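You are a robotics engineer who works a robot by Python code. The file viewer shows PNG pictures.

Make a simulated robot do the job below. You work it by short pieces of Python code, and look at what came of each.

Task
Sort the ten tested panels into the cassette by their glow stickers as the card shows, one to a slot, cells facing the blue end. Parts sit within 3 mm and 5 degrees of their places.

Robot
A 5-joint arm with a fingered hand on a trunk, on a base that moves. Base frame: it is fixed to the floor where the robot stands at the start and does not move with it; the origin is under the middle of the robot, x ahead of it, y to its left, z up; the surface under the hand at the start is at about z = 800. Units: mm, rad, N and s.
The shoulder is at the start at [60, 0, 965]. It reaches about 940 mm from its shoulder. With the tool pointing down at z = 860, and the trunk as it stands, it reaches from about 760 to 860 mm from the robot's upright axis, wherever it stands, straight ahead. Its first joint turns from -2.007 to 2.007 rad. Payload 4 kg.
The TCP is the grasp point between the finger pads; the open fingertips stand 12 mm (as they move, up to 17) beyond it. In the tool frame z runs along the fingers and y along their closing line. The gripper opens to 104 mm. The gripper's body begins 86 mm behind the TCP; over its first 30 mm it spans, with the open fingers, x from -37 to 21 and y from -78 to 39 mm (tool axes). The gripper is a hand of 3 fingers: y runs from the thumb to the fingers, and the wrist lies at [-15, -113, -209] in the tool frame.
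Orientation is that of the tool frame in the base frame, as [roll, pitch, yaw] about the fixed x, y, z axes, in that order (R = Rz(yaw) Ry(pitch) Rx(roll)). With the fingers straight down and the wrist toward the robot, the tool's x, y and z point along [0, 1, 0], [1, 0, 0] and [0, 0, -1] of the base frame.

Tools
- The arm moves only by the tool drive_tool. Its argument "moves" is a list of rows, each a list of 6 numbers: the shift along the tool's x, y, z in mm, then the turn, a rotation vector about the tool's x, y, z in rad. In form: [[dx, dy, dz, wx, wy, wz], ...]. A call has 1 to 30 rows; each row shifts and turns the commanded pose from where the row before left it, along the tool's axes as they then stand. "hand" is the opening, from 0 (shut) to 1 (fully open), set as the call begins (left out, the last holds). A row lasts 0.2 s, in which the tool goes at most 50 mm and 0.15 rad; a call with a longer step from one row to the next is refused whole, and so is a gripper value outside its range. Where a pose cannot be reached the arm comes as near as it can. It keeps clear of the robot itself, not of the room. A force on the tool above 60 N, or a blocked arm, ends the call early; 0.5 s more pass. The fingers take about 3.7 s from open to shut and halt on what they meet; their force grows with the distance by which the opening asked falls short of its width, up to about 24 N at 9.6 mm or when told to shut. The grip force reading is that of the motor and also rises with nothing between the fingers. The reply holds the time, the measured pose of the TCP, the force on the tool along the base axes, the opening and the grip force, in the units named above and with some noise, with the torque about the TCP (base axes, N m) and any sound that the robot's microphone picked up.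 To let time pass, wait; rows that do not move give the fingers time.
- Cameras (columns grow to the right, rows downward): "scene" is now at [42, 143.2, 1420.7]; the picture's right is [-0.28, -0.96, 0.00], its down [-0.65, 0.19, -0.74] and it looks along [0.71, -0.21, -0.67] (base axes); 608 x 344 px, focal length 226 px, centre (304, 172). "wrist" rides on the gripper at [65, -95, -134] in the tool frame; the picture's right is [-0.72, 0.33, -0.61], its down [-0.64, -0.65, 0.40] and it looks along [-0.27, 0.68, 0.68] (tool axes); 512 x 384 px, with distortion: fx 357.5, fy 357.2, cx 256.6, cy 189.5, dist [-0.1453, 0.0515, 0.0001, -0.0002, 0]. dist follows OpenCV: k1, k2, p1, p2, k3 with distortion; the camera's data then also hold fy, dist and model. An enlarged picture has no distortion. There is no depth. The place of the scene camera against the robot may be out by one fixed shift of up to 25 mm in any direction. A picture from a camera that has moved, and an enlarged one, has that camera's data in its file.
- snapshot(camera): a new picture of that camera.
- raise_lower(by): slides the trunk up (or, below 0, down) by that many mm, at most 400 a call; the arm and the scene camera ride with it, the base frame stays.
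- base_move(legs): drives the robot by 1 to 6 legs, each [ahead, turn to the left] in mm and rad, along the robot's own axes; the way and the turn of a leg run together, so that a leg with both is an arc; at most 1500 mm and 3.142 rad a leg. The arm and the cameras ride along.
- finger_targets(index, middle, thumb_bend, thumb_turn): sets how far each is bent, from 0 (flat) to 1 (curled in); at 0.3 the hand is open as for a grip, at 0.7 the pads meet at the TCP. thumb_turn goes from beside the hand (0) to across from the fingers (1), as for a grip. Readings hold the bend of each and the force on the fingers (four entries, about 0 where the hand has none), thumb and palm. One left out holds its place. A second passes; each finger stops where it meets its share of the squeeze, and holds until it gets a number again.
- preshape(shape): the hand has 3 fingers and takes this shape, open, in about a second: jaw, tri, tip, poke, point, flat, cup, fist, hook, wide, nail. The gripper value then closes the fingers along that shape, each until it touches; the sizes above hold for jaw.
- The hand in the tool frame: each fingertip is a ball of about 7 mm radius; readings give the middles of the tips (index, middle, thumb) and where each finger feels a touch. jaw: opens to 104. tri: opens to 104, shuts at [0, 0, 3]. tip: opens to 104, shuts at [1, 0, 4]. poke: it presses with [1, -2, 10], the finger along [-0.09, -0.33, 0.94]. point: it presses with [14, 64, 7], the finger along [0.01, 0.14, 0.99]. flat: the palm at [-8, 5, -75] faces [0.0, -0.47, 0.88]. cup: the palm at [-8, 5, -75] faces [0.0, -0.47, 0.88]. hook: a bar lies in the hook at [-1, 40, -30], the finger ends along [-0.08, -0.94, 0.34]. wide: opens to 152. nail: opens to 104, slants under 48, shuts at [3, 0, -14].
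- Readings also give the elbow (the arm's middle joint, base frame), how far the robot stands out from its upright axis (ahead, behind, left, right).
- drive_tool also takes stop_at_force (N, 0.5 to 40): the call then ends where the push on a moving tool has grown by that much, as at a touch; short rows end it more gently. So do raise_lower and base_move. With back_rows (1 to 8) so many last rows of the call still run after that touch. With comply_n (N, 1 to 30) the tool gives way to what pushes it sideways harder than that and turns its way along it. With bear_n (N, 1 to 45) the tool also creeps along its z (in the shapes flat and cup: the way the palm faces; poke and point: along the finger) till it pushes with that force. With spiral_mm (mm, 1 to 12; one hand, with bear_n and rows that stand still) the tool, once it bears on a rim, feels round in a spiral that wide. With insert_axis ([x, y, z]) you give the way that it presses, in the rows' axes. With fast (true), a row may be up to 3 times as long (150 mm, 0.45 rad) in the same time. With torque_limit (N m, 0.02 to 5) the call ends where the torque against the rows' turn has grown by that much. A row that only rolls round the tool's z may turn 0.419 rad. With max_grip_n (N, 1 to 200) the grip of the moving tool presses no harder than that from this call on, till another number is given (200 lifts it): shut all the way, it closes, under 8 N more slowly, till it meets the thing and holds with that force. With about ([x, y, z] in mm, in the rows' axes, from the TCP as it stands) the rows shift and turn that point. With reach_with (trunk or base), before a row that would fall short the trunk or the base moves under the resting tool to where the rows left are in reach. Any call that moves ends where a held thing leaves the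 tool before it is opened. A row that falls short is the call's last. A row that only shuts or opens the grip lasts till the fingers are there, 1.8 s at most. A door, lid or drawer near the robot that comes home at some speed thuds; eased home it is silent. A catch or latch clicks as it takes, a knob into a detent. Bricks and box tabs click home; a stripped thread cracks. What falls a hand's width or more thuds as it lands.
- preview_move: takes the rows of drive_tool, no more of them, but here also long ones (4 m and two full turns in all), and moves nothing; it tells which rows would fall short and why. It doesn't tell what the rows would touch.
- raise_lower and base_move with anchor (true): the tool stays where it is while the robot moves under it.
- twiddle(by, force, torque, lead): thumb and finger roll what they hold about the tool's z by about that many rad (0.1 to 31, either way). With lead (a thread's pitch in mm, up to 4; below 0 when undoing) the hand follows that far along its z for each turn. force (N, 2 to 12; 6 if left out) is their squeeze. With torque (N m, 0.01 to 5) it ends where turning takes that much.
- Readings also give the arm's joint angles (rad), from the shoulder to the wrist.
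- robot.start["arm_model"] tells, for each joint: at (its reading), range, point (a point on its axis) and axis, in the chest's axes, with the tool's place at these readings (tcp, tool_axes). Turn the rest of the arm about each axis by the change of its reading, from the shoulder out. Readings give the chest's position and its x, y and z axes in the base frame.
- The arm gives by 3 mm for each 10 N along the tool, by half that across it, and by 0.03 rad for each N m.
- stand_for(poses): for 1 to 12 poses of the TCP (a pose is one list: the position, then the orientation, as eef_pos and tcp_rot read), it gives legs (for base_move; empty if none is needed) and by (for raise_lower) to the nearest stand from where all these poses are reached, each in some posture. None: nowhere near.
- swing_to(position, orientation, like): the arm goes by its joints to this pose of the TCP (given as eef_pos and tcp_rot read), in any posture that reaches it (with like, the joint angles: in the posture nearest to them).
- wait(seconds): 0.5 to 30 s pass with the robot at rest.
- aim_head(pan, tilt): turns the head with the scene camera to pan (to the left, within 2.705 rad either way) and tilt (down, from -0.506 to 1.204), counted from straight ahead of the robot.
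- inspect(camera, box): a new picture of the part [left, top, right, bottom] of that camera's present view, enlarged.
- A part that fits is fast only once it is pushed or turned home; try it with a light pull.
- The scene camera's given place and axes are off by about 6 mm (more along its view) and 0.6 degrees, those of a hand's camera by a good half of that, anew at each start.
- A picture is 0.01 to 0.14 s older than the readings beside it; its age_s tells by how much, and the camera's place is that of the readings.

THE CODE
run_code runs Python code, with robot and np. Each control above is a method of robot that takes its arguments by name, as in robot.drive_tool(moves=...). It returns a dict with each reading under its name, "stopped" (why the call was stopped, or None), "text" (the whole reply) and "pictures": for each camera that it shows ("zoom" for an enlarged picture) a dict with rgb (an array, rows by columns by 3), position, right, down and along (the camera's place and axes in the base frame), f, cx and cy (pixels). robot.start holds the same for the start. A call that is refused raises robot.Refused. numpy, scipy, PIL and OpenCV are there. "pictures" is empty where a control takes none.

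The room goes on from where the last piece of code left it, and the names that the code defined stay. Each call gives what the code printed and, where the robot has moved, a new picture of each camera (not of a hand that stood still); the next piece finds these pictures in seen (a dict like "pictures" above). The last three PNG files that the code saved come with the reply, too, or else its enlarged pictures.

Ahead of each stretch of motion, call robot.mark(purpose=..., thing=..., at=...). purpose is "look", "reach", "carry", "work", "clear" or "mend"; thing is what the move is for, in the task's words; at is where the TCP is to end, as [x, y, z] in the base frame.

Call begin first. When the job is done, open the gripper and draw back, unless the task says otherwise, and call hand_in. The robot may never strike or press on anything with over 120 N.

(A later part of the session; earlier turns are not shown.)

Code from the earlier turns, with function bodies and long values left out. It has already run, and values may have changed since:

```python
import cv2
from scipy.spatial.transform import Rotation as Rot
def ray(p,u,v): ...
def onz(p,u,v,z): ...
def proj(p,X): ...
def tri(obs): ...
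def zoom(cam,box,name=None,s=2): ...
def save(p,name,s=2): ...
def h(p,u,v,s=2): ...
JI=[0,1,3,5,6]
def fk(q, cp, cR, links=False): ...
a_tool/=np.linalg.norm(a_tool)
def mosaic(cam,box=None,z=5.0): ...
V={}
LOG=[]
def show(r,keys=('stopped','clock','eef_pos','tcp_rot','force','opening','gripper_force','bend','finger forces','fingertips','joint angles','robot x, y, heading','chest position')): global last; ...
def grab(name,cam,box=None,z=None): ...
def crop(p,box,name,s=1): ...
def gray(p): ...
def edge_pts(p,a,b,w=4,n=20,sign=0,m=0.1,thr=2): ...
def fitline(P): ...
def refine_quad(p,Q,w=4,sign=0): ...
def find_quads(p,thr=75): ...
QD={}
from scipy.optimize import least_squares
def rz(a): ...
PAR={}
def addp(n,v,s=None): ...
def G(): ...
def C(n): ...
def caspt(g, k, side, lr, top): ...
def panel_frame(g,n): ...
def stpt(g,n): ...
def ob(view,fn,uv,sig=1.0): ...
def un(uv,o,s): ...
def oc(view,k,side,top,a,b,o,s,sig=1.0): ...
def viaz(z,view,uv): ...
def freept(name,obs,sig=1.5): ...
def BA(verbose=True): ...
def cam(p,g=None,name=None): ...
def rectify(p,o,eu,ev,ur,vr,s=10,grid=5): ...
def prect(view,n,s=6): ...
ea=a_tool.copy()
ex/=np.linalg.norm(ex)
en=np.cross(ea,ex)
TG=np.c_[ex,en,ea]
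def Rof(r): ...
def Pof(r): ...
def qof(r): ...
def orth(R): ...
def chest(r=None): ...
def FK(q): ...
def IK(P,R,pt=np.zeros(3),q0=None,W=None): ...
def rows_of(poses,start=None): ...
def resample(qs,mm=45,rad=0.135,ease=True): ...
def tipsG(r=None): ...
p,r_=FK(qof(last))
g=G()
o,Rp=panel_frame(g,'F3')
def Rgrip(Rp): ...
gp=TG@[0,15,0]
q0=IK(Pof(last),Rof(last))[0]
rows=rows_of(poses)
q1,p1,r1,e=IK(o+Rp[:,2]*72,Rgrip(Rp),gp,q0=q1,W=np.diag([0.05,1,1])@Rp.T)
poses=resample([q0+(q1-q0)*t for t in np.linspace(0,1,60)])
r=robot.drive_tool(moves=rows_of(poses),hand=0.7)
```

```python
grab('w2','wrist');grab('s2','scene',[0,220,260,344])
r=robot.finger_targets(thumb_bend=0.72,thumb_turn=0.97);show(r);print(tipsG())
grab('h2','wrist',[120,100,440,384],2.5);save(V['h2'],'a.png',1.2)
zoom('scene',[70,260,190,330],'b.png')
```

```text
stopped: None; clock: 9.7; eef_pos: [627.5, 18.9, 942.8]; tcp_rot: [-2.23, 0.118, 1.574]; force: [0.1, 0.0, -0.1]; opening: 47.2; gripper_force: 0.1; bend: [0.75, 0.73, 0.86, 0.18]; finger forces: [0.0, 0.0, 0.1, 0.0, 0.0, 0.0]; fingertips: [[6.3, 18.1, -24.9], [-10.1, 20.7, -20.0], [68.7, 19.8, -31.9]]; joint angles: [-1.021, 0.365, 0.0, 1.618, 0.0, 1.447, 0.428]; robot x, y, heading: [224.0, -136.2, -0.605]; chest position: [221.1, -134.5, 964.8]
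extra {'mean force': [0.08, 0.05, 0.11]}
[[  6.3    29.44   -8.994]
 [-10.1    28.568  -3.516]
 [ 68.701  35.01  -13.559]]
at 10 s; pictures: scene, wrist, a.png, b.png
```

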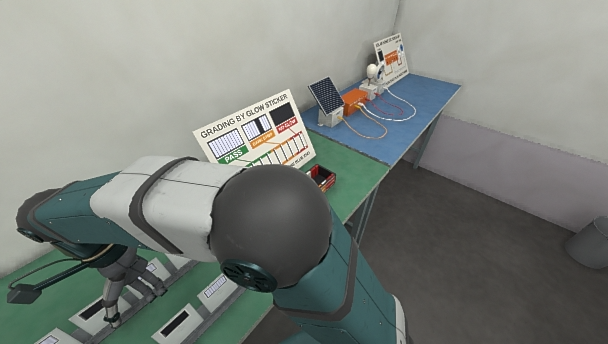

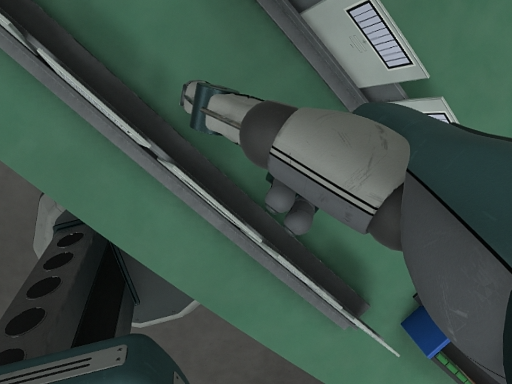

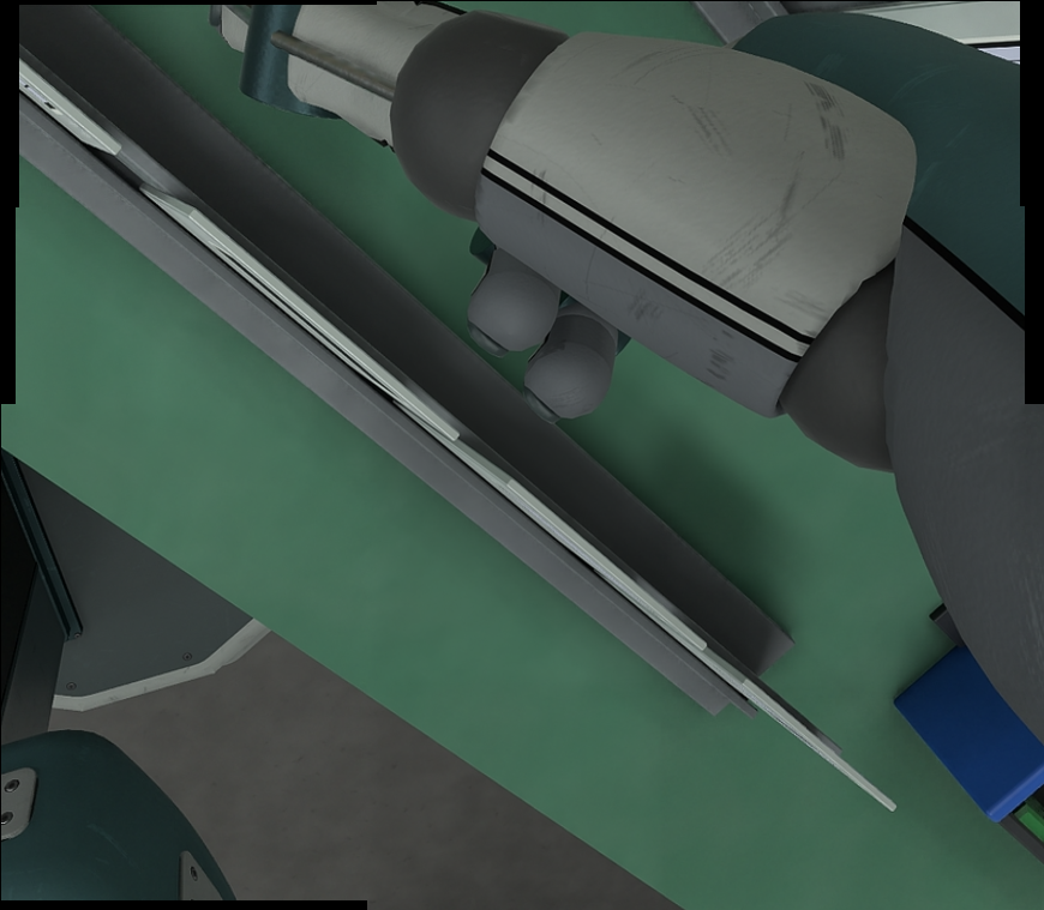

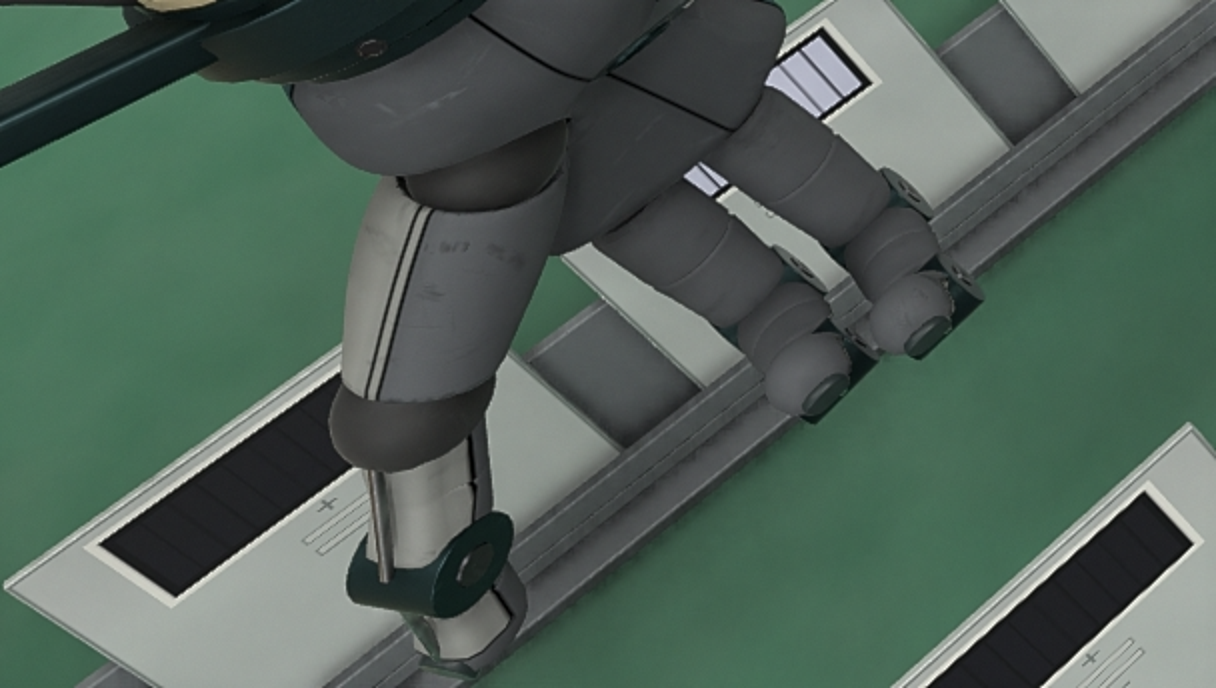

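```python
r=robot.wait(seconds=1);show(r);print(tipsG())
```

```text
stopped: None; clock: 10.7; eef_pos: [627.5, 18.8, 942.7]; tcp_rot: [-2.23, 0.118, 1.574]; force: [-0.1, -0.2, 0.8]; opening: 56.5; gripper_force: 0.1; bend: [0.75, 0.73, 0.81, 0.14]; finger forces: [0.1, 0.0, 0.0, 0.0, 0.0, 0.0]; fingertips: [[6.3, 18.1, -24.9], [-10.1, 20.7, -20.0], [76.9, 4.6, -32.3]]; joint angles: [-1.021, 0.365, 0.0, 1.618, 0.0, 1.447, 0.428]; robot x, y, heading: [224.0, -136.2, -0.605]; chest position: [221.1, -134.5, 964.8]
extra {'mean force': [-0.33, -0.32, -0.26]}
[[  6.3    29.44   -8.994]
 [-10.1    28.568  -3.516]
 [ 76.901  23.112 -23.025]]
at 11 s; pictures: scene, wrist
```

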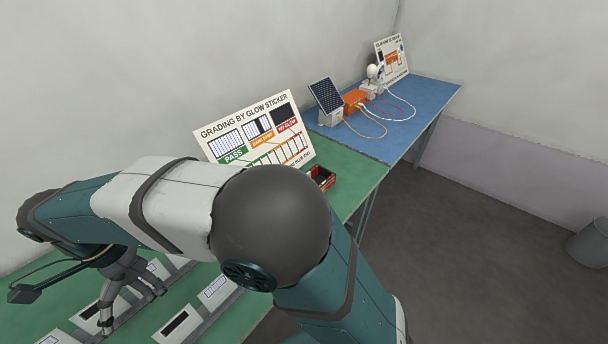

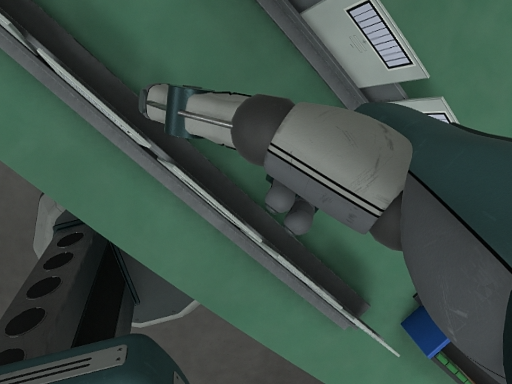

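```python
prev=None
for i in range(12):
    r=robot.wait(seconds=0.5);last=r;LOG.append({k:v for k,v in r.items() if k!='pictures'})
    print(r['clock'],r['bend'],r['fingertips'][2],tipsG()[2],r['finger forces'])
    if prev is not None and np.linalg.norm(tipsG()[2]-prev)<0.3: break
    prev=tipsG()[2]
```

```text
11.2 [0.75, 0.73, 0.79, 0.14] [79.2, 2.6, -31.4] [ 79.201  20.973 -23.51 ] [0.1, 0.0, 0.0, 0.0, 0.0, 0.0]
11.7 [0.75, 0.73, 0.79, 0.15] [79.0, 1.1, -32.5] [ 79.001  20.437 -25.291] [0.0, 0.0, 0.0, 0.2, 0.1, 0.0]
12.2 [0.75, 0.73, 0.79, 0.15] [79.0, 1.1, -32.5] [ 79.001  20.437 -25.291] [0.0, 0.0, 0.0, 0.0, 0.1, 0.0]
at 12 s; pictures: scene, wrist
```

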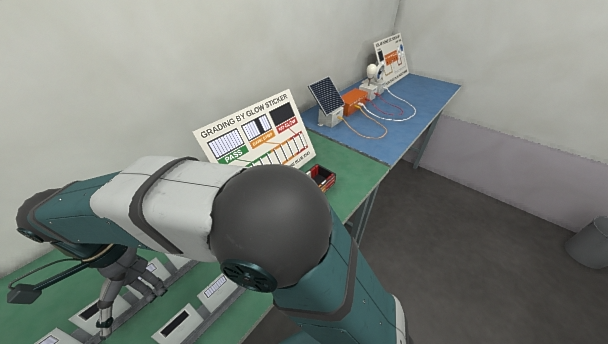

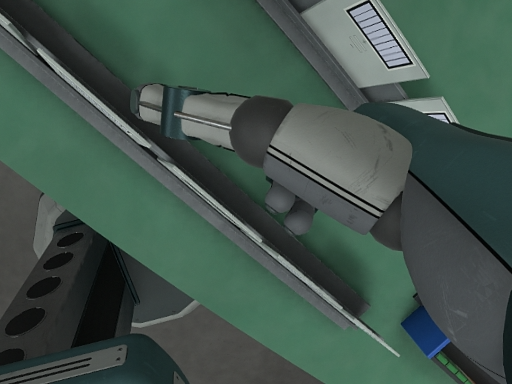

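```python
print(LOG[3]['text'])
r=robot.finger_targets(thumb_turn=1.0);show(r);print(tipsG())
```

```text
clock: 9.7
eef_pos: [627.5, 18.9, 942.8]
tcp_rot: [-2.23, 0.118, 1.574]
force: [0.1, 0.0, -0.1]
mean force: [0.08, 0.05, 0.11]
torque: [-0.03, 0.01, 0.03]
opening: 47.2
gripper_force: 0.1
shape: fingers
bend: [0.75, 0.73, 0.86, 0.18]
finger forces: [0.0, 0.0, 0.1, 0.0, 0.0, 0.0]
fingertips: [[6.3, 18.1, -24.9], [-10.1, 20.7, -20.0], [68.7, 19.8, -31.9]]
joint angles: [-1.021, 0.365, 0.0, 1.618, 0.0, 1.447, 0.428]
elbow: [414.0, -108.5, 1266.9]
trunk travel left (down, up): [-478.0, 512.0]
robot x, y, heading: [224.0, -136.2, -0.605]
stands out: [377.0, 286.0, 484.0, 326.0]
chest position: [221.1, -134.5, 964.8]
chest axes: [[0.8221, -0.5693, 0.0], [0.5693, 0.8221, -0.0002], [0.0001, 0.0002, 1.0]]
head pan, tilt: [-0.284, 0.738]
stopped: None; clock: 13.0; eef_pos: [627.5, 18.8, 942.7]; tcp_rot: [-2.23, 0.118, 1.574]; force: [0.6, 0.3, -0.8]; opening: 57.8; gripper_force: 0.0; bend: [0.75, 0.73, 0.79, 0.14]; finger forces: [0.0, 0.0, 0.0, 0.1, 0.0, 0.1]; fingertips: [[6.3, 18.1, -24.9], [-10.1, 20.7, -20.0], [78.2, 5.1, -32.9]]; joint angles: [-1.021, 0.365, 0.0, 1.618, 0.0, 1.447, 0.428]; robot x, y, heading: [224.0, -136.2, -0.605]; chest position: [221.1, -134.5, 964.8]
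extra {'mean force': [-0.25, 0.11, -0.02]}
[[  6.3    29.44   -8.994]
 [-10.1    28.568  -3.516]
 [ 78.201  23.872 -23.203]]
at 13 s; pictures: scene, wrist
```

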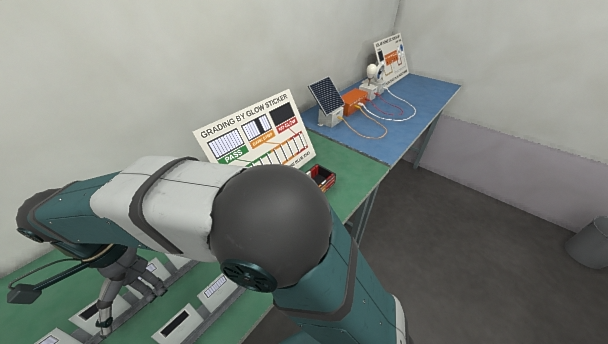

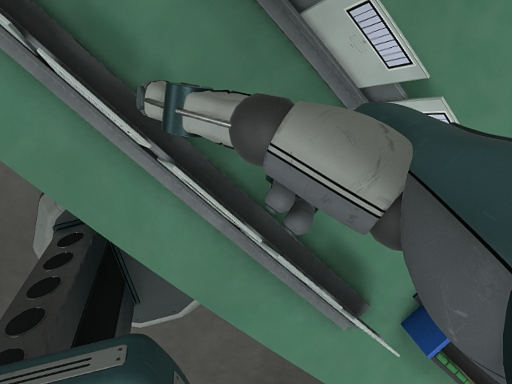

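```python
def follow(n=12,dt=0.5):
    global last
    prev=tipsG()
    for i in range(n):
        r=robot.wait(seconds=dt);last=r;LOG.append({k:v for k,v in r.items() if k!='pictures'})
        print(r['clock'],r['bend'],r['fingertips'][2],tipsG().round(1).tolist(),r['finger forces'],r['gripper_force'])
        if np.abs(tipsG()-prev).max()<0.3: break
        prev=tipsG()
follow(6)
if last['bend'][3]<0.25:
    r=robot.finger_targets(thumb_bend=0.55,thumb_turn=1.0);show(r);print(tipsG());follow()
```

```text
13.5 [0.75, 0.73, 0.8, 0.13] [78.2, 5.1, -32.9] [[6.3, 29.4, -9.0], [-10.1, 28.6, -3.5], [78.2, 23.9, -23.2]] [0.0, 0.0, 0.0, 0.0, 0.0, 0.0] 0.1
stopped: None; clock: 14.8; eef_pos: [627.5, 18.8, 942.7]; tcp_rot: [-2.23, 0.118, 1.574]; force: [-0.1, 0.0, -0.2]; opening: 70.6; gripper_force: 0.1; bend: [0.75, 0.73, 0.42, 0.13]; finger forces: [0.0, 0.1, 0.0, 0.1, 0.0, 0.0]; fingertips: [[6.3, 18.1, -24.9], [-10.1, 20.7, -20.0], [85.1, -16.6, -37.0]]; joint angles: [-1.021, 0.365, 0.0, 1.618, 0.0, 1.447, 0.428]; robot x, y, heading: [224.0, -136.2, -0.605]; chest position: [221.1, -134.5, 964.8]
extra {'mean force': [-0.01, 0.04, -0.22]}
[[  6.3    29.44   -8.994]
 [-10.1    28.568  -3.516]
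 [ 85.102   9.009 -39.536]]
15.3 [0.75, 0.73, 0.42, 0.14] [84.4, -16.6, -35.4] [[6.3, 29.4, -9.0], [-10.1, 28.6, -3.5], [84.4, 8.0, -38.3]] [0.0, 0.0, 0.0, 0.1, 0.0, 0.0] 0.1
15.8 [0.75, 0.73, 0.43, 0.17] [83.0, -17.8, -33.1] [[6.3, 29.4, -9.0], [-10.1, 28.6, -3.5], [83.0, 5.7, -37.1]] [0.0, 0.0, 0.0, 0.0, 0.0, 0.0] 0.2
16.3 [0.75, 0.73, 0.42, 0.19] [80.9, -19.3, -30.2] [[6.3, 29.4, -9.0], [-10.1, 28.6, -3.5], [80.9, 2.8, -35.7]] [0.0, 0.0, 0.0, 0.1, 0.1, 0.0] 0.1
16.8 [0.75, 0.73, 0.42, 0.21] [79.9, -19.4, -29.4] [[6.3, 29.4, -9.0], [-10.1, 28.6, -3.5], [79.9, 2.2, -35.2]] [0.0, 0.0, 0.0, 0.0, 0.0, 0.0] 0.0
17.3 [0.75, 0.73, 0.42, 0.24] [77.7, -19.6, -26.1] [[6.3, 29.4, -9.0], [-10.1, 28.6, -3.5], [77.7, 0.1, -32.6]] [0.0, 0.0, 0.1, 0.0, 0.1, 0.1] 0.2
17.8 [0.75, 0.73, 0.43, 0.25] [76.1, -21.4, -24.3] [[6.3, 29.4, -9.0], [-10.1, 28.6, -3.5], [76.1, -2.5, -32.3]] [0.0, 0.0, 0.1, 0.1, 0.0, 0.0] 0.1
18.3 [0.75, 0.73, 0.42, 0.28] [74.4, -21.7, -23.3] [[6.3, 29.4, -9.0], [-10.1, 28.6, -3.5], [74.4, -3.3, -31.7]] [0.0, 0.0, 0.1, 0.1, 0.0, 0.0] 0.2
18.8 [0.75, 0.73, 0.43, 0.3] [71.6, -24.0, -21.4] [[6.3, 29.4, -9.0], [-10.1, 28.6, -3.5], [71.6, -6.3, -31.5]] [0.0, 0.0, 0.0, 0.0, 0.0, 0.0] 0.1
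19.4 [0.75, 0.73, 0.43, 0.32] [69.0, -24.1, -19.6] [[6.3, 29.4, -9.0], [-10.1, 28.6, -3.5], [69.0, -7.5, -30.2]] [0.0, 0.1, 0.0, 0.0, 0.0, 0.0] 0.1
19.9 [0.75, 0.73, 0.43, 0.54] [66.5, -25.1, -17.3] [[6.3, 29.4, -9.0], [-10.1, 28.6, -3.5], [66.5, -9.6, -28.9]] [0.0, 0.1, 0.0, 0.1, 0.1, 0.0] 0.1
20.4 [0.75, 0.73, 0.38, 0.81] [35.4, -30.2, -1.5] [[6.3, 29.4, -9.0], [-10.1, 28.6, -3.5], [35.4, -23.2, -19.4]] [0.0, 0.0, 0.1, 0.1, 0.0, 0.1] 0.1
20.9 [0.75, 0.73, 0.56, 0.98] [5.4, -29.1, 4.3] [[6.3, 29.4, -9.0], [-10.1, 28.6, -3.5], [5.4, -25.8, -14.1]] [0.0, 0.0, 0.0, 0.1, 0.0, 0.0] 0.0
at 21 s; pictures: scene, wrist
```

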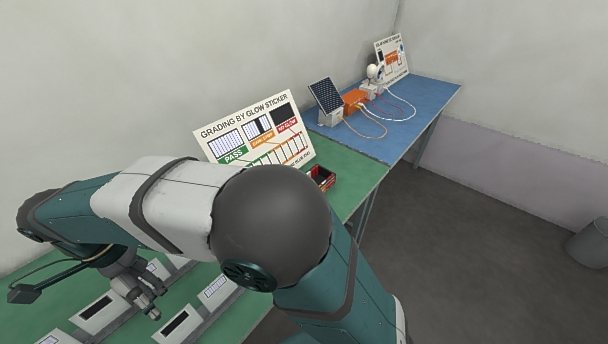

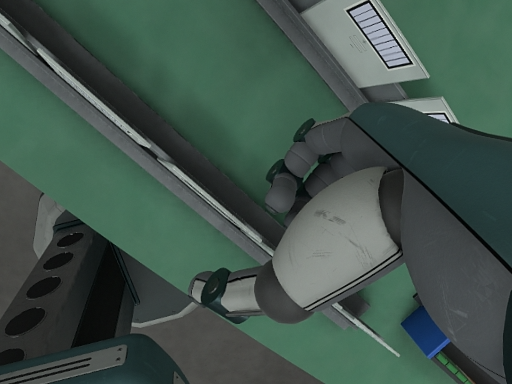

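```python
r=robot.finger_targets(thumb_bend=0.76,thumb_turn=1.0);show(r);print(tipsG());follow(6)
grab('h3','wrist',[120,100,440,384],2.5);save(V['h3'],'a.png',1.2)
zs=zoom('scene',[90,265,192,323],'b.png')
```

```text
stopped: None; clock: 21.8; eef_pos: [627.5, 18.8, 942.7]; tcp_rot: [-2.23, 0.118, 1.574]; force: [0.8, 0.4, -0.5]; opening: 13.8; gripper_force: 0.0; bend: [0.75, 0.73, 0.76, 1.0]; finger forces: [0.1, 0.0, 0.1, 0.0, 0.0, 0.0]; fingertips: [[6.3, 18.1, -24.9], [-10.1, 20.7, -20.0], [1.6, 2.9, -1.2]]; joint angles: [-1.021, 0.365, 0.0, 1.618, 0.0, 1.447, 0.428]; robot x, y, heading: [224.0, -136.2, -0.605]; chest position: [221.1, -134.5, 964.8]
extra {'mean force': [0.05, 0.01, -0.07]}
[[  6.3    29.44   -8.994]
 [-10.1    28.568  -3.516]
 [  1.6     3.038   0.787]]
22.3 [0.75, 0.73, 0.75, 1.0] [1.6, 2.9, -1.2] [[6.3, 29.4, -9.0], [-10.1, 28.6, -3.5], [1.6, 3.0, 0.8]] [0.0, 0.1, 0.1, 0.0, 0.1, 0.0] 0.0
at 22 s; pictures: scene, wrist, a.png, b.png
```

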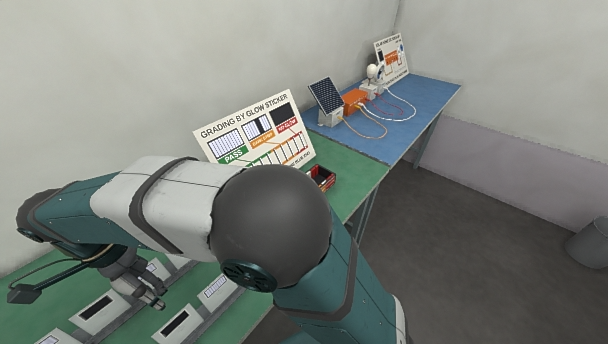

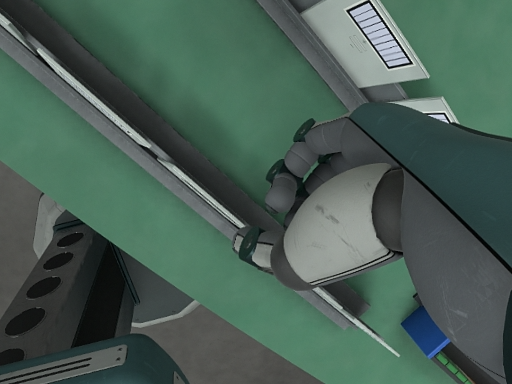

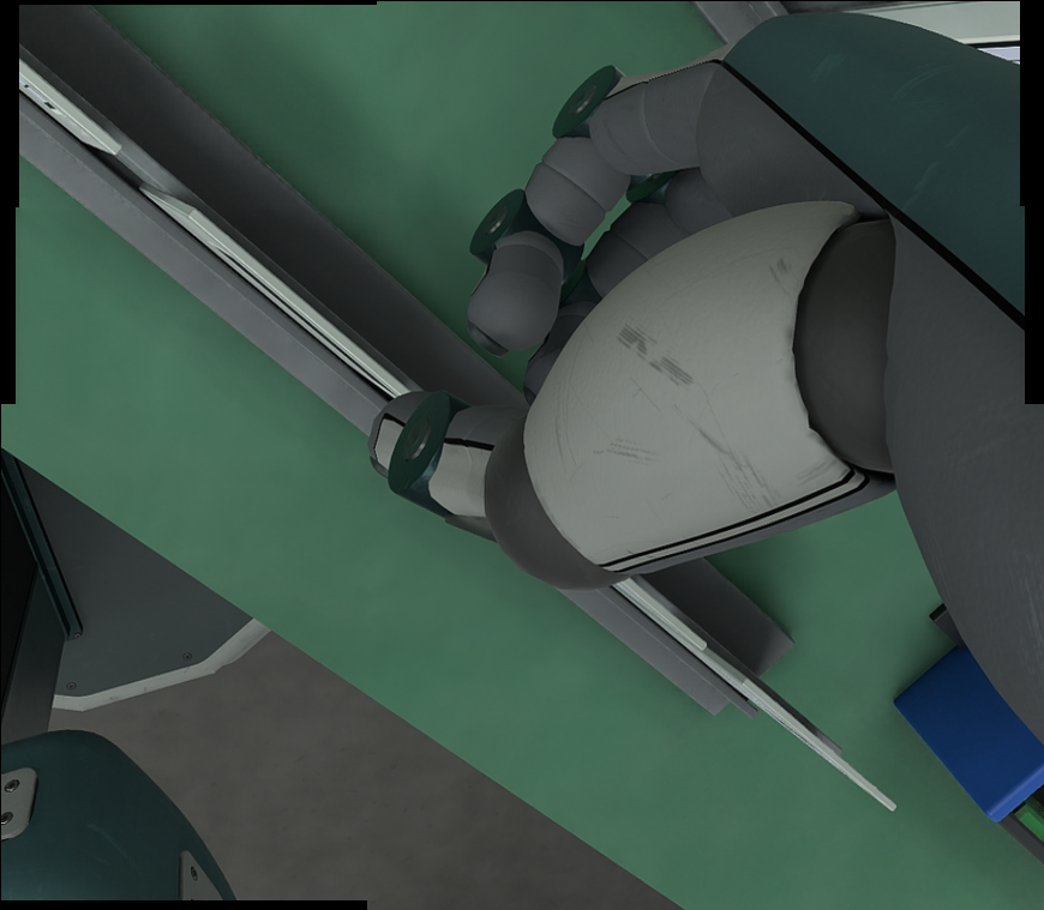

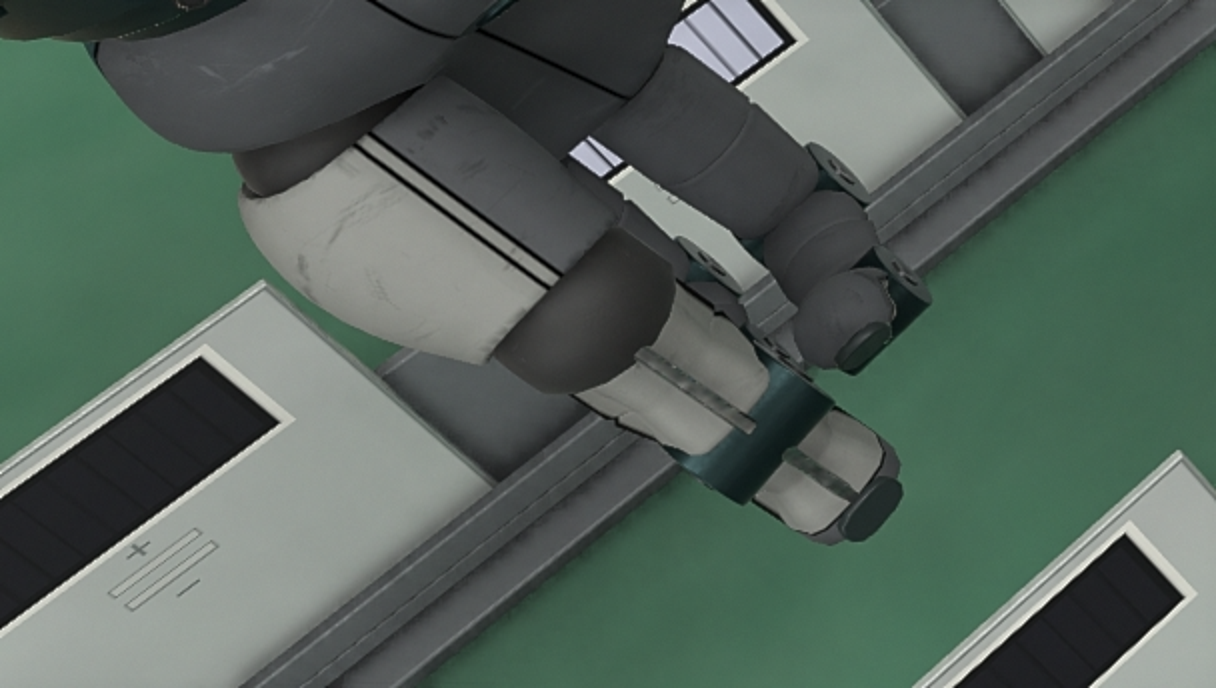

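```python
def camG(name):
    p=cam(V[name]);rd=V[name]['rd'];R=Rof(rd)@TG;q=dict(p)
    q.update(position=R.T@(p['position']-Pof(rd)),right=R.T@p['right'],down=R.T@p['down'],along=R.T@p['along']);return q
for k in ('w0','w1','w1b','w2','h2','h3'): c=camG(k);print(k,c['position'],c['along'].round(4).tolist(),c['right'].round(4).tolist())
def onx(p,uv,x): o,d=ray(p,*uv);return o+d*(x-o[0])/d[0]
c=camG('h3')
for k,uv,x in [('IP',(417,441),9),('IP',(417,441),11),('DIP',(497,224),14.5),('PIP',(588,100),17),('idx',(513,308),6.3),('thumb',(411,435),1.6),('MCP',(568,505),1)]: print(k,onx(c,un(uv,(0,0),1.2),x))
print(proj(c,tipsG())*1.2)
for k in('w2','s2'):
    QD[k]=find_quads(V[k],95 if k[0]=='s' else 75);print(k,[(i,q.mean(0).round().tolist()) for i,q in enumerate(QD[k])])
    print({n:proj(cam(V[k]),panel_frame(G(),n)[0]).round().tolist() for n in 'F2 F3 F4 F5 B1 B2 B3 B4'.split()})
save(V['w2'],'a.png',0.6)
```

```text
w0 [  65.476    5.066 -164.151] [-0.271, 0.1375, 0.9527] [-0.7178, 0.6306, -0.2952]
w1 [  64.473    2.7   -165.563] [-0.2693, 0.1382, 0.9531] [-0.7176, 0.6313, -0.2943]
w1b [  64.234    4.603 -163.382] [-0.2705, 0.1392, 0.9526] [-0.7174, 0.6307, -0.2959]
w2 [  65.506    4.121 -164.771] [-0.2718, 0.1392, 0.9522] [-0.7162, 0.6317, -0.2967]
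h2 [  65.489    3.933 -164.822] [-0.2716, 0.1399, 0.9522] [-0.7158, 0.632, -0.297]
h3 [  65.588    3.93  -164.833] [-0.2717, 0.1398, 0.9522] [-0.7158, 0.632, -0.297]
IP [  9.     5.73 -11.59]
IP [ 11.      5.667 -17.006]
DIP [14.5   43.715 10.997]
PIP [17.    70.327  8.017]
idx [ 6.3   32.732  0.125]
thumb [ 1.6    6.147 12.688]
MCP [  1.     11.146 -45.815]
[[520.728 329.475]
 [574.152 392.121]
 [418.377 464.93 ]]
w2 [(0, [1651.0, 192.0])]
{'F2': [[504.0, 474.0]], 'F3': [[989.0, 892.0]], 'F4': [[1343.0, 1198.0]], 'F5': [[1614.0, 1432.0]], 'B1': [[727.0, -1293.0]], 'B2': [[1307.0, -401.0]], 'B3': [[1694.0, 194.0]], 'B4': [[1970.0, 619.0]]}
s2 [(0, [1049.0, 623.0]), (1, [575.0, 528.0]), (2, [1293.0, 400.0])]
{'F2': [[754.0, 894.0]], 'F3': [[1060.0, 616.0]], 'F4': [[1302.0, 395.0]], 'F5': [[1499.0, 216.0]], 'B1': [[239.0, 774.0]], 'B2': [[589.0, 520.0]], 'B3': [[868.0, 318.0]], 'B4': [[1097.0, 152.0]]}
at 22 s; pictures: a.png
```

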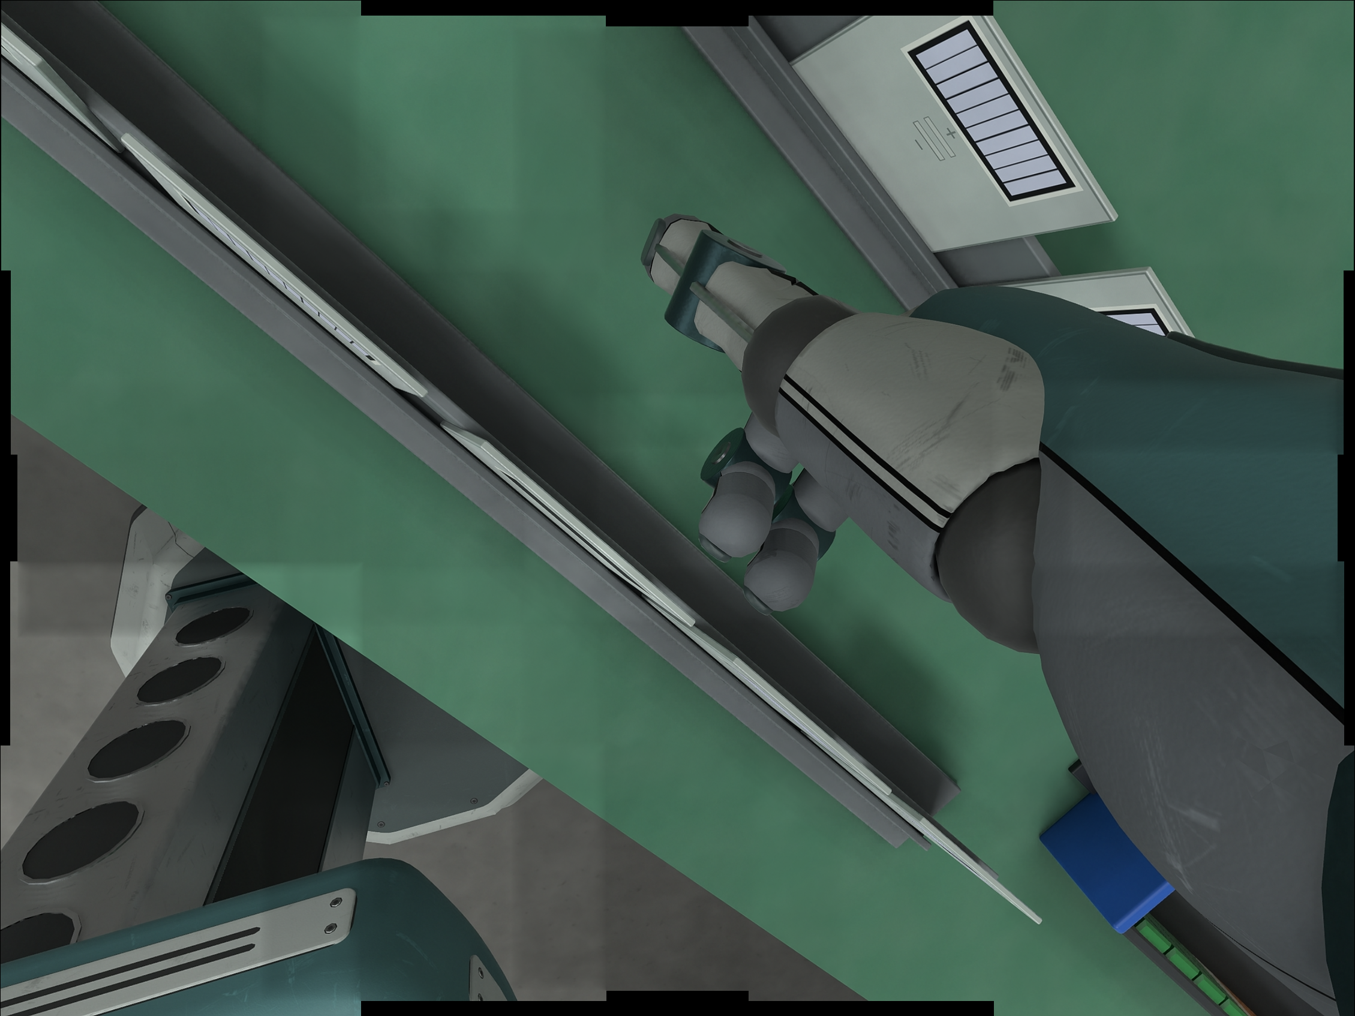

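```python
def tiles(view,pts,half=25,s=6,name='a.png',cols=4,marks=None):
    im=V[view]['rgb'];pad=cv2.copyMakeBorder(im,half,half,half,half,cv2.BORDER_CONSTANT);T=[];org=[]
    for u,v in pts:
        u,v=int(round(u)),int(round(v));t=cv2.resize(pad[v:v+2*half,u:u+2*half],None,fx=s,fy=s,interpolation=cv2.INTER_CUBIC).copy()
        if marks is not None:
            for m in marks: cv2.circle(t,(int(round((m[0]-u+half+.5)*s)),int(round((m[1]-v+half+.5)*s))),2,(255,0,0),-1)
        t[0]=255;t[:,0]=255;T.append(t);org.append((u-half,v-half))
    while len(T)%cols: T.append(np.zeros_like(T[0]))
    save(np.vstack([np.hstack(T[i:i+cols]) for i in range(0,len(T),cols)]),name,1)
    S=2*half*s
    return lambda x,y: un((x%S,y%S),org[(y//S)*cols+x//S],s)
ob('w2',lambda g:stpt(g,'B3'),QD['w2'][0],0.6)
for n,q in zip('F3 B2 F4'.split(),QD['s2']): ob('s2',lambda g,n=n:stpt(g,n),q,0.6)
back=tiles('w2',np.array([(38,62),(124,136),(425,393),(482,440),(692,624),(735,660),(889,792),(921,819),(1040,921),(1115,218),(1150,270)])/0.6)
back2=tiles('w2',np.array([(735,525),(780,580),(1180,965)])/0.6,half=100,s=3,name='b.png',cols=3)
```

```text
at 22 s; pictures: a.png, b.png
```

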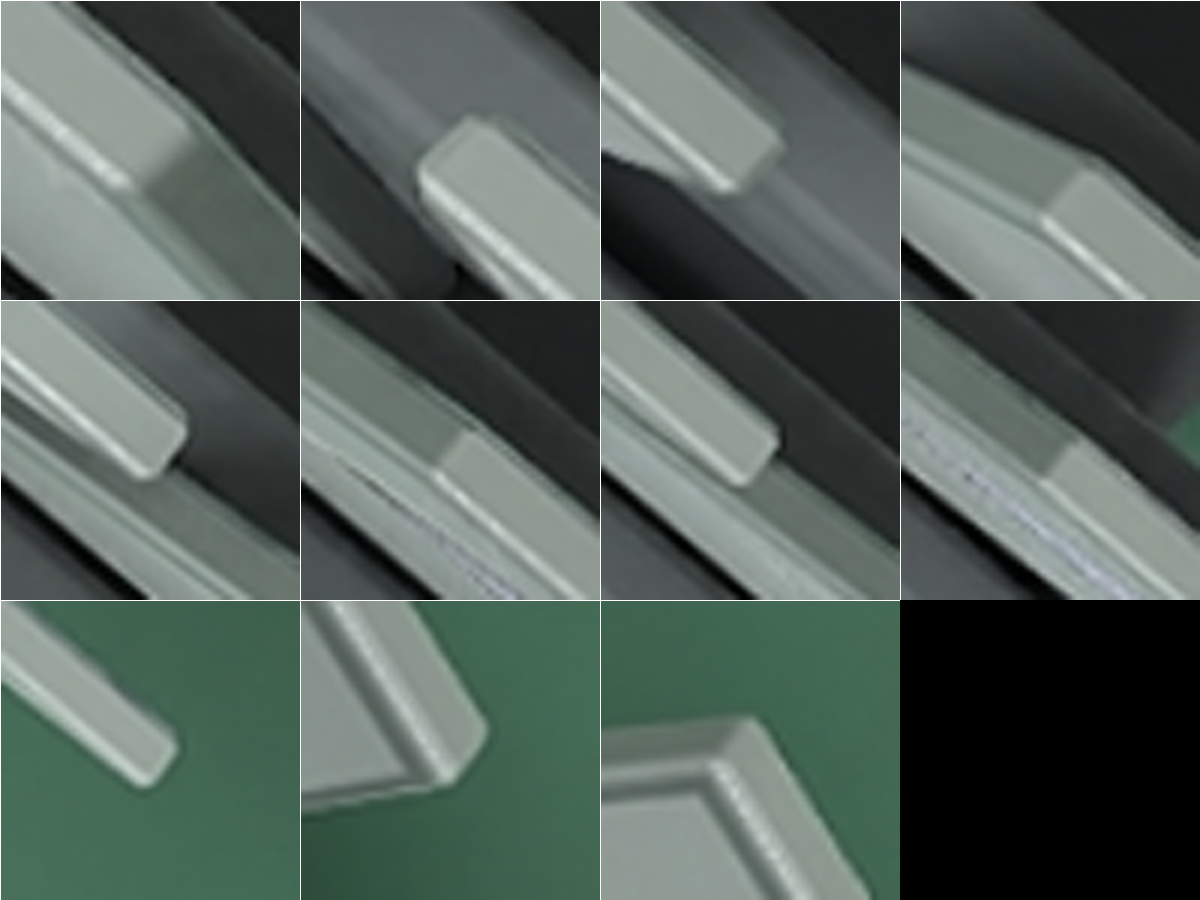

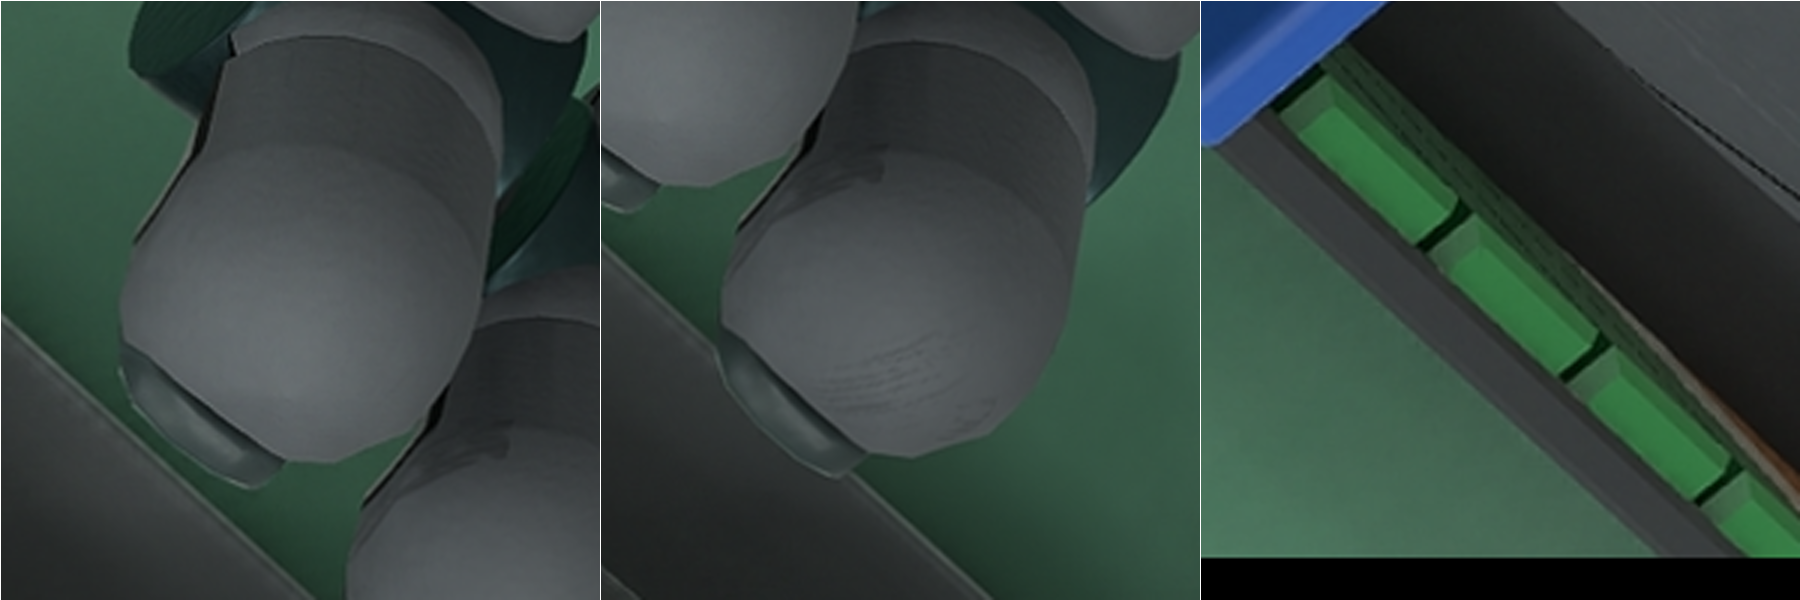

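```python
addp('pw',79.5,1.5);addp('ptop',16.7,0.3)
def corner(g,n,lr):
    o,R=panel_frame(g,n);return o+R@[1.1,lr*g['pw'][0]/2,g['ptop'][0]]
for n,lr,uv in [('F1',-1,(163,156)),('F2',1,(444,142)),('F2',-1,(760,172)),('F3',1,(1064,188)),('F3',-1,(168,455)),('F4',1,(453,451)),('F4',-1,(762,465)),('F5',1,(1058,460)),('F5',-1,(163,769)),('B3',-1,(469,757)),('B4',1,(733,741))]:
    ob('w2',lambda g,n=n,lr=lr:corner(g,n,lr),back(*uv),1.0)
for k,a,b in [(1,None,(1332,72)),(2,(1458,197),(1474,211)),(3,(1600,335),(1613,347)),(4,(1731,460),(1744,472))]:
    oc('w2',k,-1,1,None if a is None else back2(*a),back2(*b),(0,0),1)
cs=[]
for k in ('w0','w1b','w2','h2'):
    p=V[k];rd=p['rd'];R=Rof(rd)@TG;cs.append(np.r_[R.T@(p['position']-Pof(rd)),R.T@p['right'],R.T@p['down'],R.T@p['along']]);print(k,cs[-1][:3],TG@cs[-1][:3])
cm=np.mean(cs,0);CG=dict(position=cm[:3],right=cm[3:6],down=cm[6:9],along=cm[9:])
V['g2']=dict(V['w2']);V['g2'].update(CG)
tg=tipsG(V['w2']['rd'])
ob('g2',lambda g,t=tg[0]:t,back2(298,285),5);ob('g2',lambda g,t=tg[1]:t,back2(895,285),5)
for k in PAR:
    if k.startswith('vt'): PAR[k][2]=0.7
BA()
```

```text
w0 [  65.783    5.001 -164.283] [  65.776  -94.871 -134.217]
w1b [  64.541    4.537 -163.513] [  64.534  -94.779 -133.323]
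w2 [  65.813    4.054 -164.902] [  65.807  -96.    -134.142]
h2 [  65.796    3.866 -164.953] [  65.789  -96.181 -134.069]
scene_r [-0.0008, 0.0034, -0.0041] +- [0.0013, 0.0016, 0.0015]
scene_t [6.01, 4.9424, -8.1711] +- [1.7423, 1.1888, 2.1722]
wrist_r [-0.0027, 0.002, -0.0028] +- [0.0013, 0.0012, 0.0015]
wrist_t [0.7092, 3.479, -2.8522] +- [0.7991, 0.8398, 2.0344]
scene_f [0.0001] +- [0.0015]
wrist_f [-0.0014] +- [0.0015]
cas [673.533, -311.8464, -0.0268] +- [0.921, 1.8912, 0.0018]
pitch [29.7752] +- [0.1077]
gw [3.2304] +- [0.0701]
hin [34.3498] +- [0.127]
zrib [847.7607] +- [1.9667]
zfl [806.1897] +- [2.0642]
stw [52.27] +- [0.1606]
sth [23.7455] +- [0.109]
stz [869.2529] +- [1.904]
lean [0.2653] +- [0.0038]
rackF [617.1988, -0.026] +- [0.8578, 0.0017]
yF1 [217.5595] +- [1.6492]
yF2 [120.1879] +- [1.5812]
yF3 [22.8514] +- [1.5714]
yF4 [-74.5651] +- [1.617]
yF5 [-171.969] +- [1.7127]
rackB [776.2, -0.0256] +- [1.0096, 0.0018]
yB1 [213.3997] +- [1.6243]
yB2 [116.0961] +- [1.5514]
yB3 [18.7072] +- [1.5352]
yB4 [-78.661] +- [1.582]
yB5 [-176.0415] +- [1.6761]
vrs0 [0.0011, 0.0001, 0.0011] +- [0.001, 0.0009, 0.0011]
vts0 [0.1235, 3.1162, -0.1444] +- [0.6461, 1.7707, 0.6076]
vrw0 [-0.0004, 0.0002, 0.0005] +- [0.001, 0.001, 0.0011]
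vtw0 [-0.1393, -2.5167, -0.5244] +- [0.6429, 1.5994, 0.5467]
vrs1 [-0.0005, 0.0002, -0.0002] +- [0.0009, 0.0009, 0.0009]
vts1 [-0.5335, -0.4062, 0.0077] +- [0.5891, 0.6121, 0.5445]
vrw1 [0.0005, -0.0005, -0.0006] +- [0.001, 0.0011, 0.0011]
vtw1 [0.7902, 1.2057, -0.0666] +- [0.7247, 0.9442, 0.5469]
base0 [-0.5086, 1.7943, -0.0014] +- [1.7281, 1.7722, 0.0012]
vrw2 [-0.0003, 0.0001, 0.0004] +- [0.0011, 0.001, 0.001]
vtw2 [0.1917, 0.0018, 0.6007] +- [0.667, 0.6832, 0.6348]
vrs2 [-0.0005, 0.0003, -0.0008] +- [0.001, 0.0009, 0.0009]
vts2 [-0.377, -0.6358, 0.1423] +- [0.584, 0.6428, 0.5706]
pw [79.1509] +- [0.261]
ptop [16.4384] +- [0.141]
vrg2 [-0.0001, 0.0, -0.0001] +- [0.0012, 0.0012, 0.0012]
vtg2 [0.0537, 0.2523, 0.0312] +- [0.6682, 0.6276, 0.6905]
{'g2': 0.64, 's0': 0.27, 's1': 0.31, 's2': 0.16, 'w0': 0.41, 'w1': 0.34, 'w2': 0.51}
at 22 s; pictures: none, as the robot has not moved
```

```python
addp('scene_w',[0,0,0],12);PAR['scene_t'][2]=6
_cam=cam
def cam(p,g=None,name=None):
    g=g or G();q=_cam(p,g,name)
    if p['cam']=='scene': q['position']=q['position']+g['scene_w']
    return q
BA()
g=G();o,Rp=panel_frame(g,'F3')
RG=Rof(last)@TG
print('top centre in G',RG.T@(o+Rp@[1.1,0,g['ptop'][0]]-Pof(last)),'normal',RG.T@Rp[:,0],'up',RG.T@Rp[:,2])
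```

```text
scene_r [-0.0006, 0.0035, -0.0036] +- [0.0013, 0.0016, 0.0014]
scene_t [-0.4944, -2.5471, 1.986] +- [2.5882, 4.4212, 4.2216]
wrist_r [-0.003, 0.0024, -0.0026] +- [0.0012, 0.0012, 0.0015]
wrist_t [0.4581, 3.3989, -2.4239] +- [0.797, 0.8313, 1.9425]
scene_f [0.0009] +- [0.0015]
wrist_f [-0.0009] +- [0.0015]
cas [673.17, -313.2898, -0.0273] +- [0.8962, 1.728, 0.0018]
pitch [29.887] +- [0.0975]
gw [3.2455] +- [0.0703]
hin [34.4707] +- [0.1151]
zrib [846.1174] +- [1.8502]
zfl [804.4453] +- [1.9333]
stw [52.5191] +- [0.1493]
sth [23.8501] +- [0.1063]
stz [867.524] +- [1.7963]
lean [0.2653] +- [0.0038]
rackF [616.6039, -0.026] +- [0.841, 0.0017]
yF1 [218.2792] +- [1.6066]
yF2 [120.4113] +- [1.5346]
yF3 [22.5992] +- [1.5149]
yF4 [-75.2687] +- [1.546]
yF5 [-173.1046] +- [1.6199]
rackB [776.3676, -0.0257] +- [0.9875, 0.0017]
yB1 [214.0536] +- [1.5888]
yB2 [116.2911] +- [1.5093]
yB3 [18.4298] +- [1.4799]
yB4 [-79.4027] +- [1.5085]
yB5 [-177.2417] +- [1.5765]
vrs0 [-0.0, 0.0001, -0.0001] +- [0.0009, 0.001, 0.001]
vts0 [0.0323, 0.1461, 0.0221] +- [0.6877, 0.693, 0.607]
vrw0 [-0.0001, 0.0002, 0.0003] +- [0.0009, 0.001, 0.001]
vtw0 [-0.0989, -0.178, -0.3866] +- [0.6842, 0.6869, 0.54]
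vrs1 [-0.0, -0.0001, 0.0004] +- [0.0009, 0.0009, 0.0008]
vts1 [-0.105, 0.0177, -0.0944] +- [0.563, 0.5815, 0.5456]
vrw1 [0.0001, -0.0001, -0.0008] +- [0.001, 0.0011, 0.0011]
vtw1 [0.1287, 0.0297, -0.1484] +- [0.6448, 0.686, 0.547]
base0 [-2.2508, -1.0303, -0.0006] +- [1.6533, 1.1855, 0.0012]
vrw2 [0.0002, 0.0002, 0.0004] +- [0.0011, 0.001, 0.001]
vtw2 [0.0154, 0.1321, 0.5514] +- [0.6573, 0.6836, 0.6234]
vrs2 [-0.0001, 0.0001, -0.0003] +- [0.001, 0.0009, 0.0009]
vts2 [0.0274, -0.1485, 0.0793] +- [0.5638, 0.586, 0.5681]
pw [79.5383] +- [0.2466]
ptop [16.5098] +- [0.1382]
vrg2 [-0.0002, -0.0, -0.0001] +- [0.0012, 0.0012, 0.0012]
vtg2 [-0.0755, 0.3268, -0.0339] +- [0.6671, 0.6321, 0.6903]
scene_w [-15.7973, 4.5888, 2.1229] +- [2.6488, 2.4795, 5.6625]
{'g2': 0.63, 's0': 0.21, 's1': 0.3, 's2': 0.16, 'w0': 0.38, 'w1': 0.35, 'w2': 0.51}
top centre in G [10.648 10.683 57.915] normal [0.003 1.    0.001] up [-0.121  0.001 -0.993]
at 22 s; pictures: none, as the robot has not moved
```

```python
r=robot.finger_targets(thumb_bend=0.815);show(r,('clock','bend','finger forces','gripper_force','opening'));print(tipsG())
r=robot.finger_targets(thumb_bend=0.855);show(r,('clock','bend','finger forces','gripper_force','opening'));print(tipsG())
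grab('h4','wrist',[120,100,440,384],2.5);save(V['h4'],'a.png',1.2)
```

```text
clock: 23.2; bend: [0.75, 0.73, 0.83, 1.0]; finger forces: [0.0, 0.0, 0.0, 0.1, 0.0, 0.0]; gripper_force: 0.1; opening: 5.1
extra {'mean force': [-0.09, 0.21, 0.09]}
[[  6.3    29.44   -8.994]
 [-10.1    28.568  -3.516]
 [  4.     13.116   1.87 ]]
clock: 24.1; bend: [0.75, 0.73, 0.87, 1.0]; finger forces: [0.0, 0.0, 0.0, 0.1, 0.0, 0.0]; gripper_force: 0.0; opening: 0.5
extra {'mean force': [0.39, -0.39, -0.12]}
[[  6.3    29.44   -8.994]
 [-10.1    28.568  -3.516]
 [  5.7    19.295   2.143]]
at 24 s; pictures: scene, wrist, a.png
```

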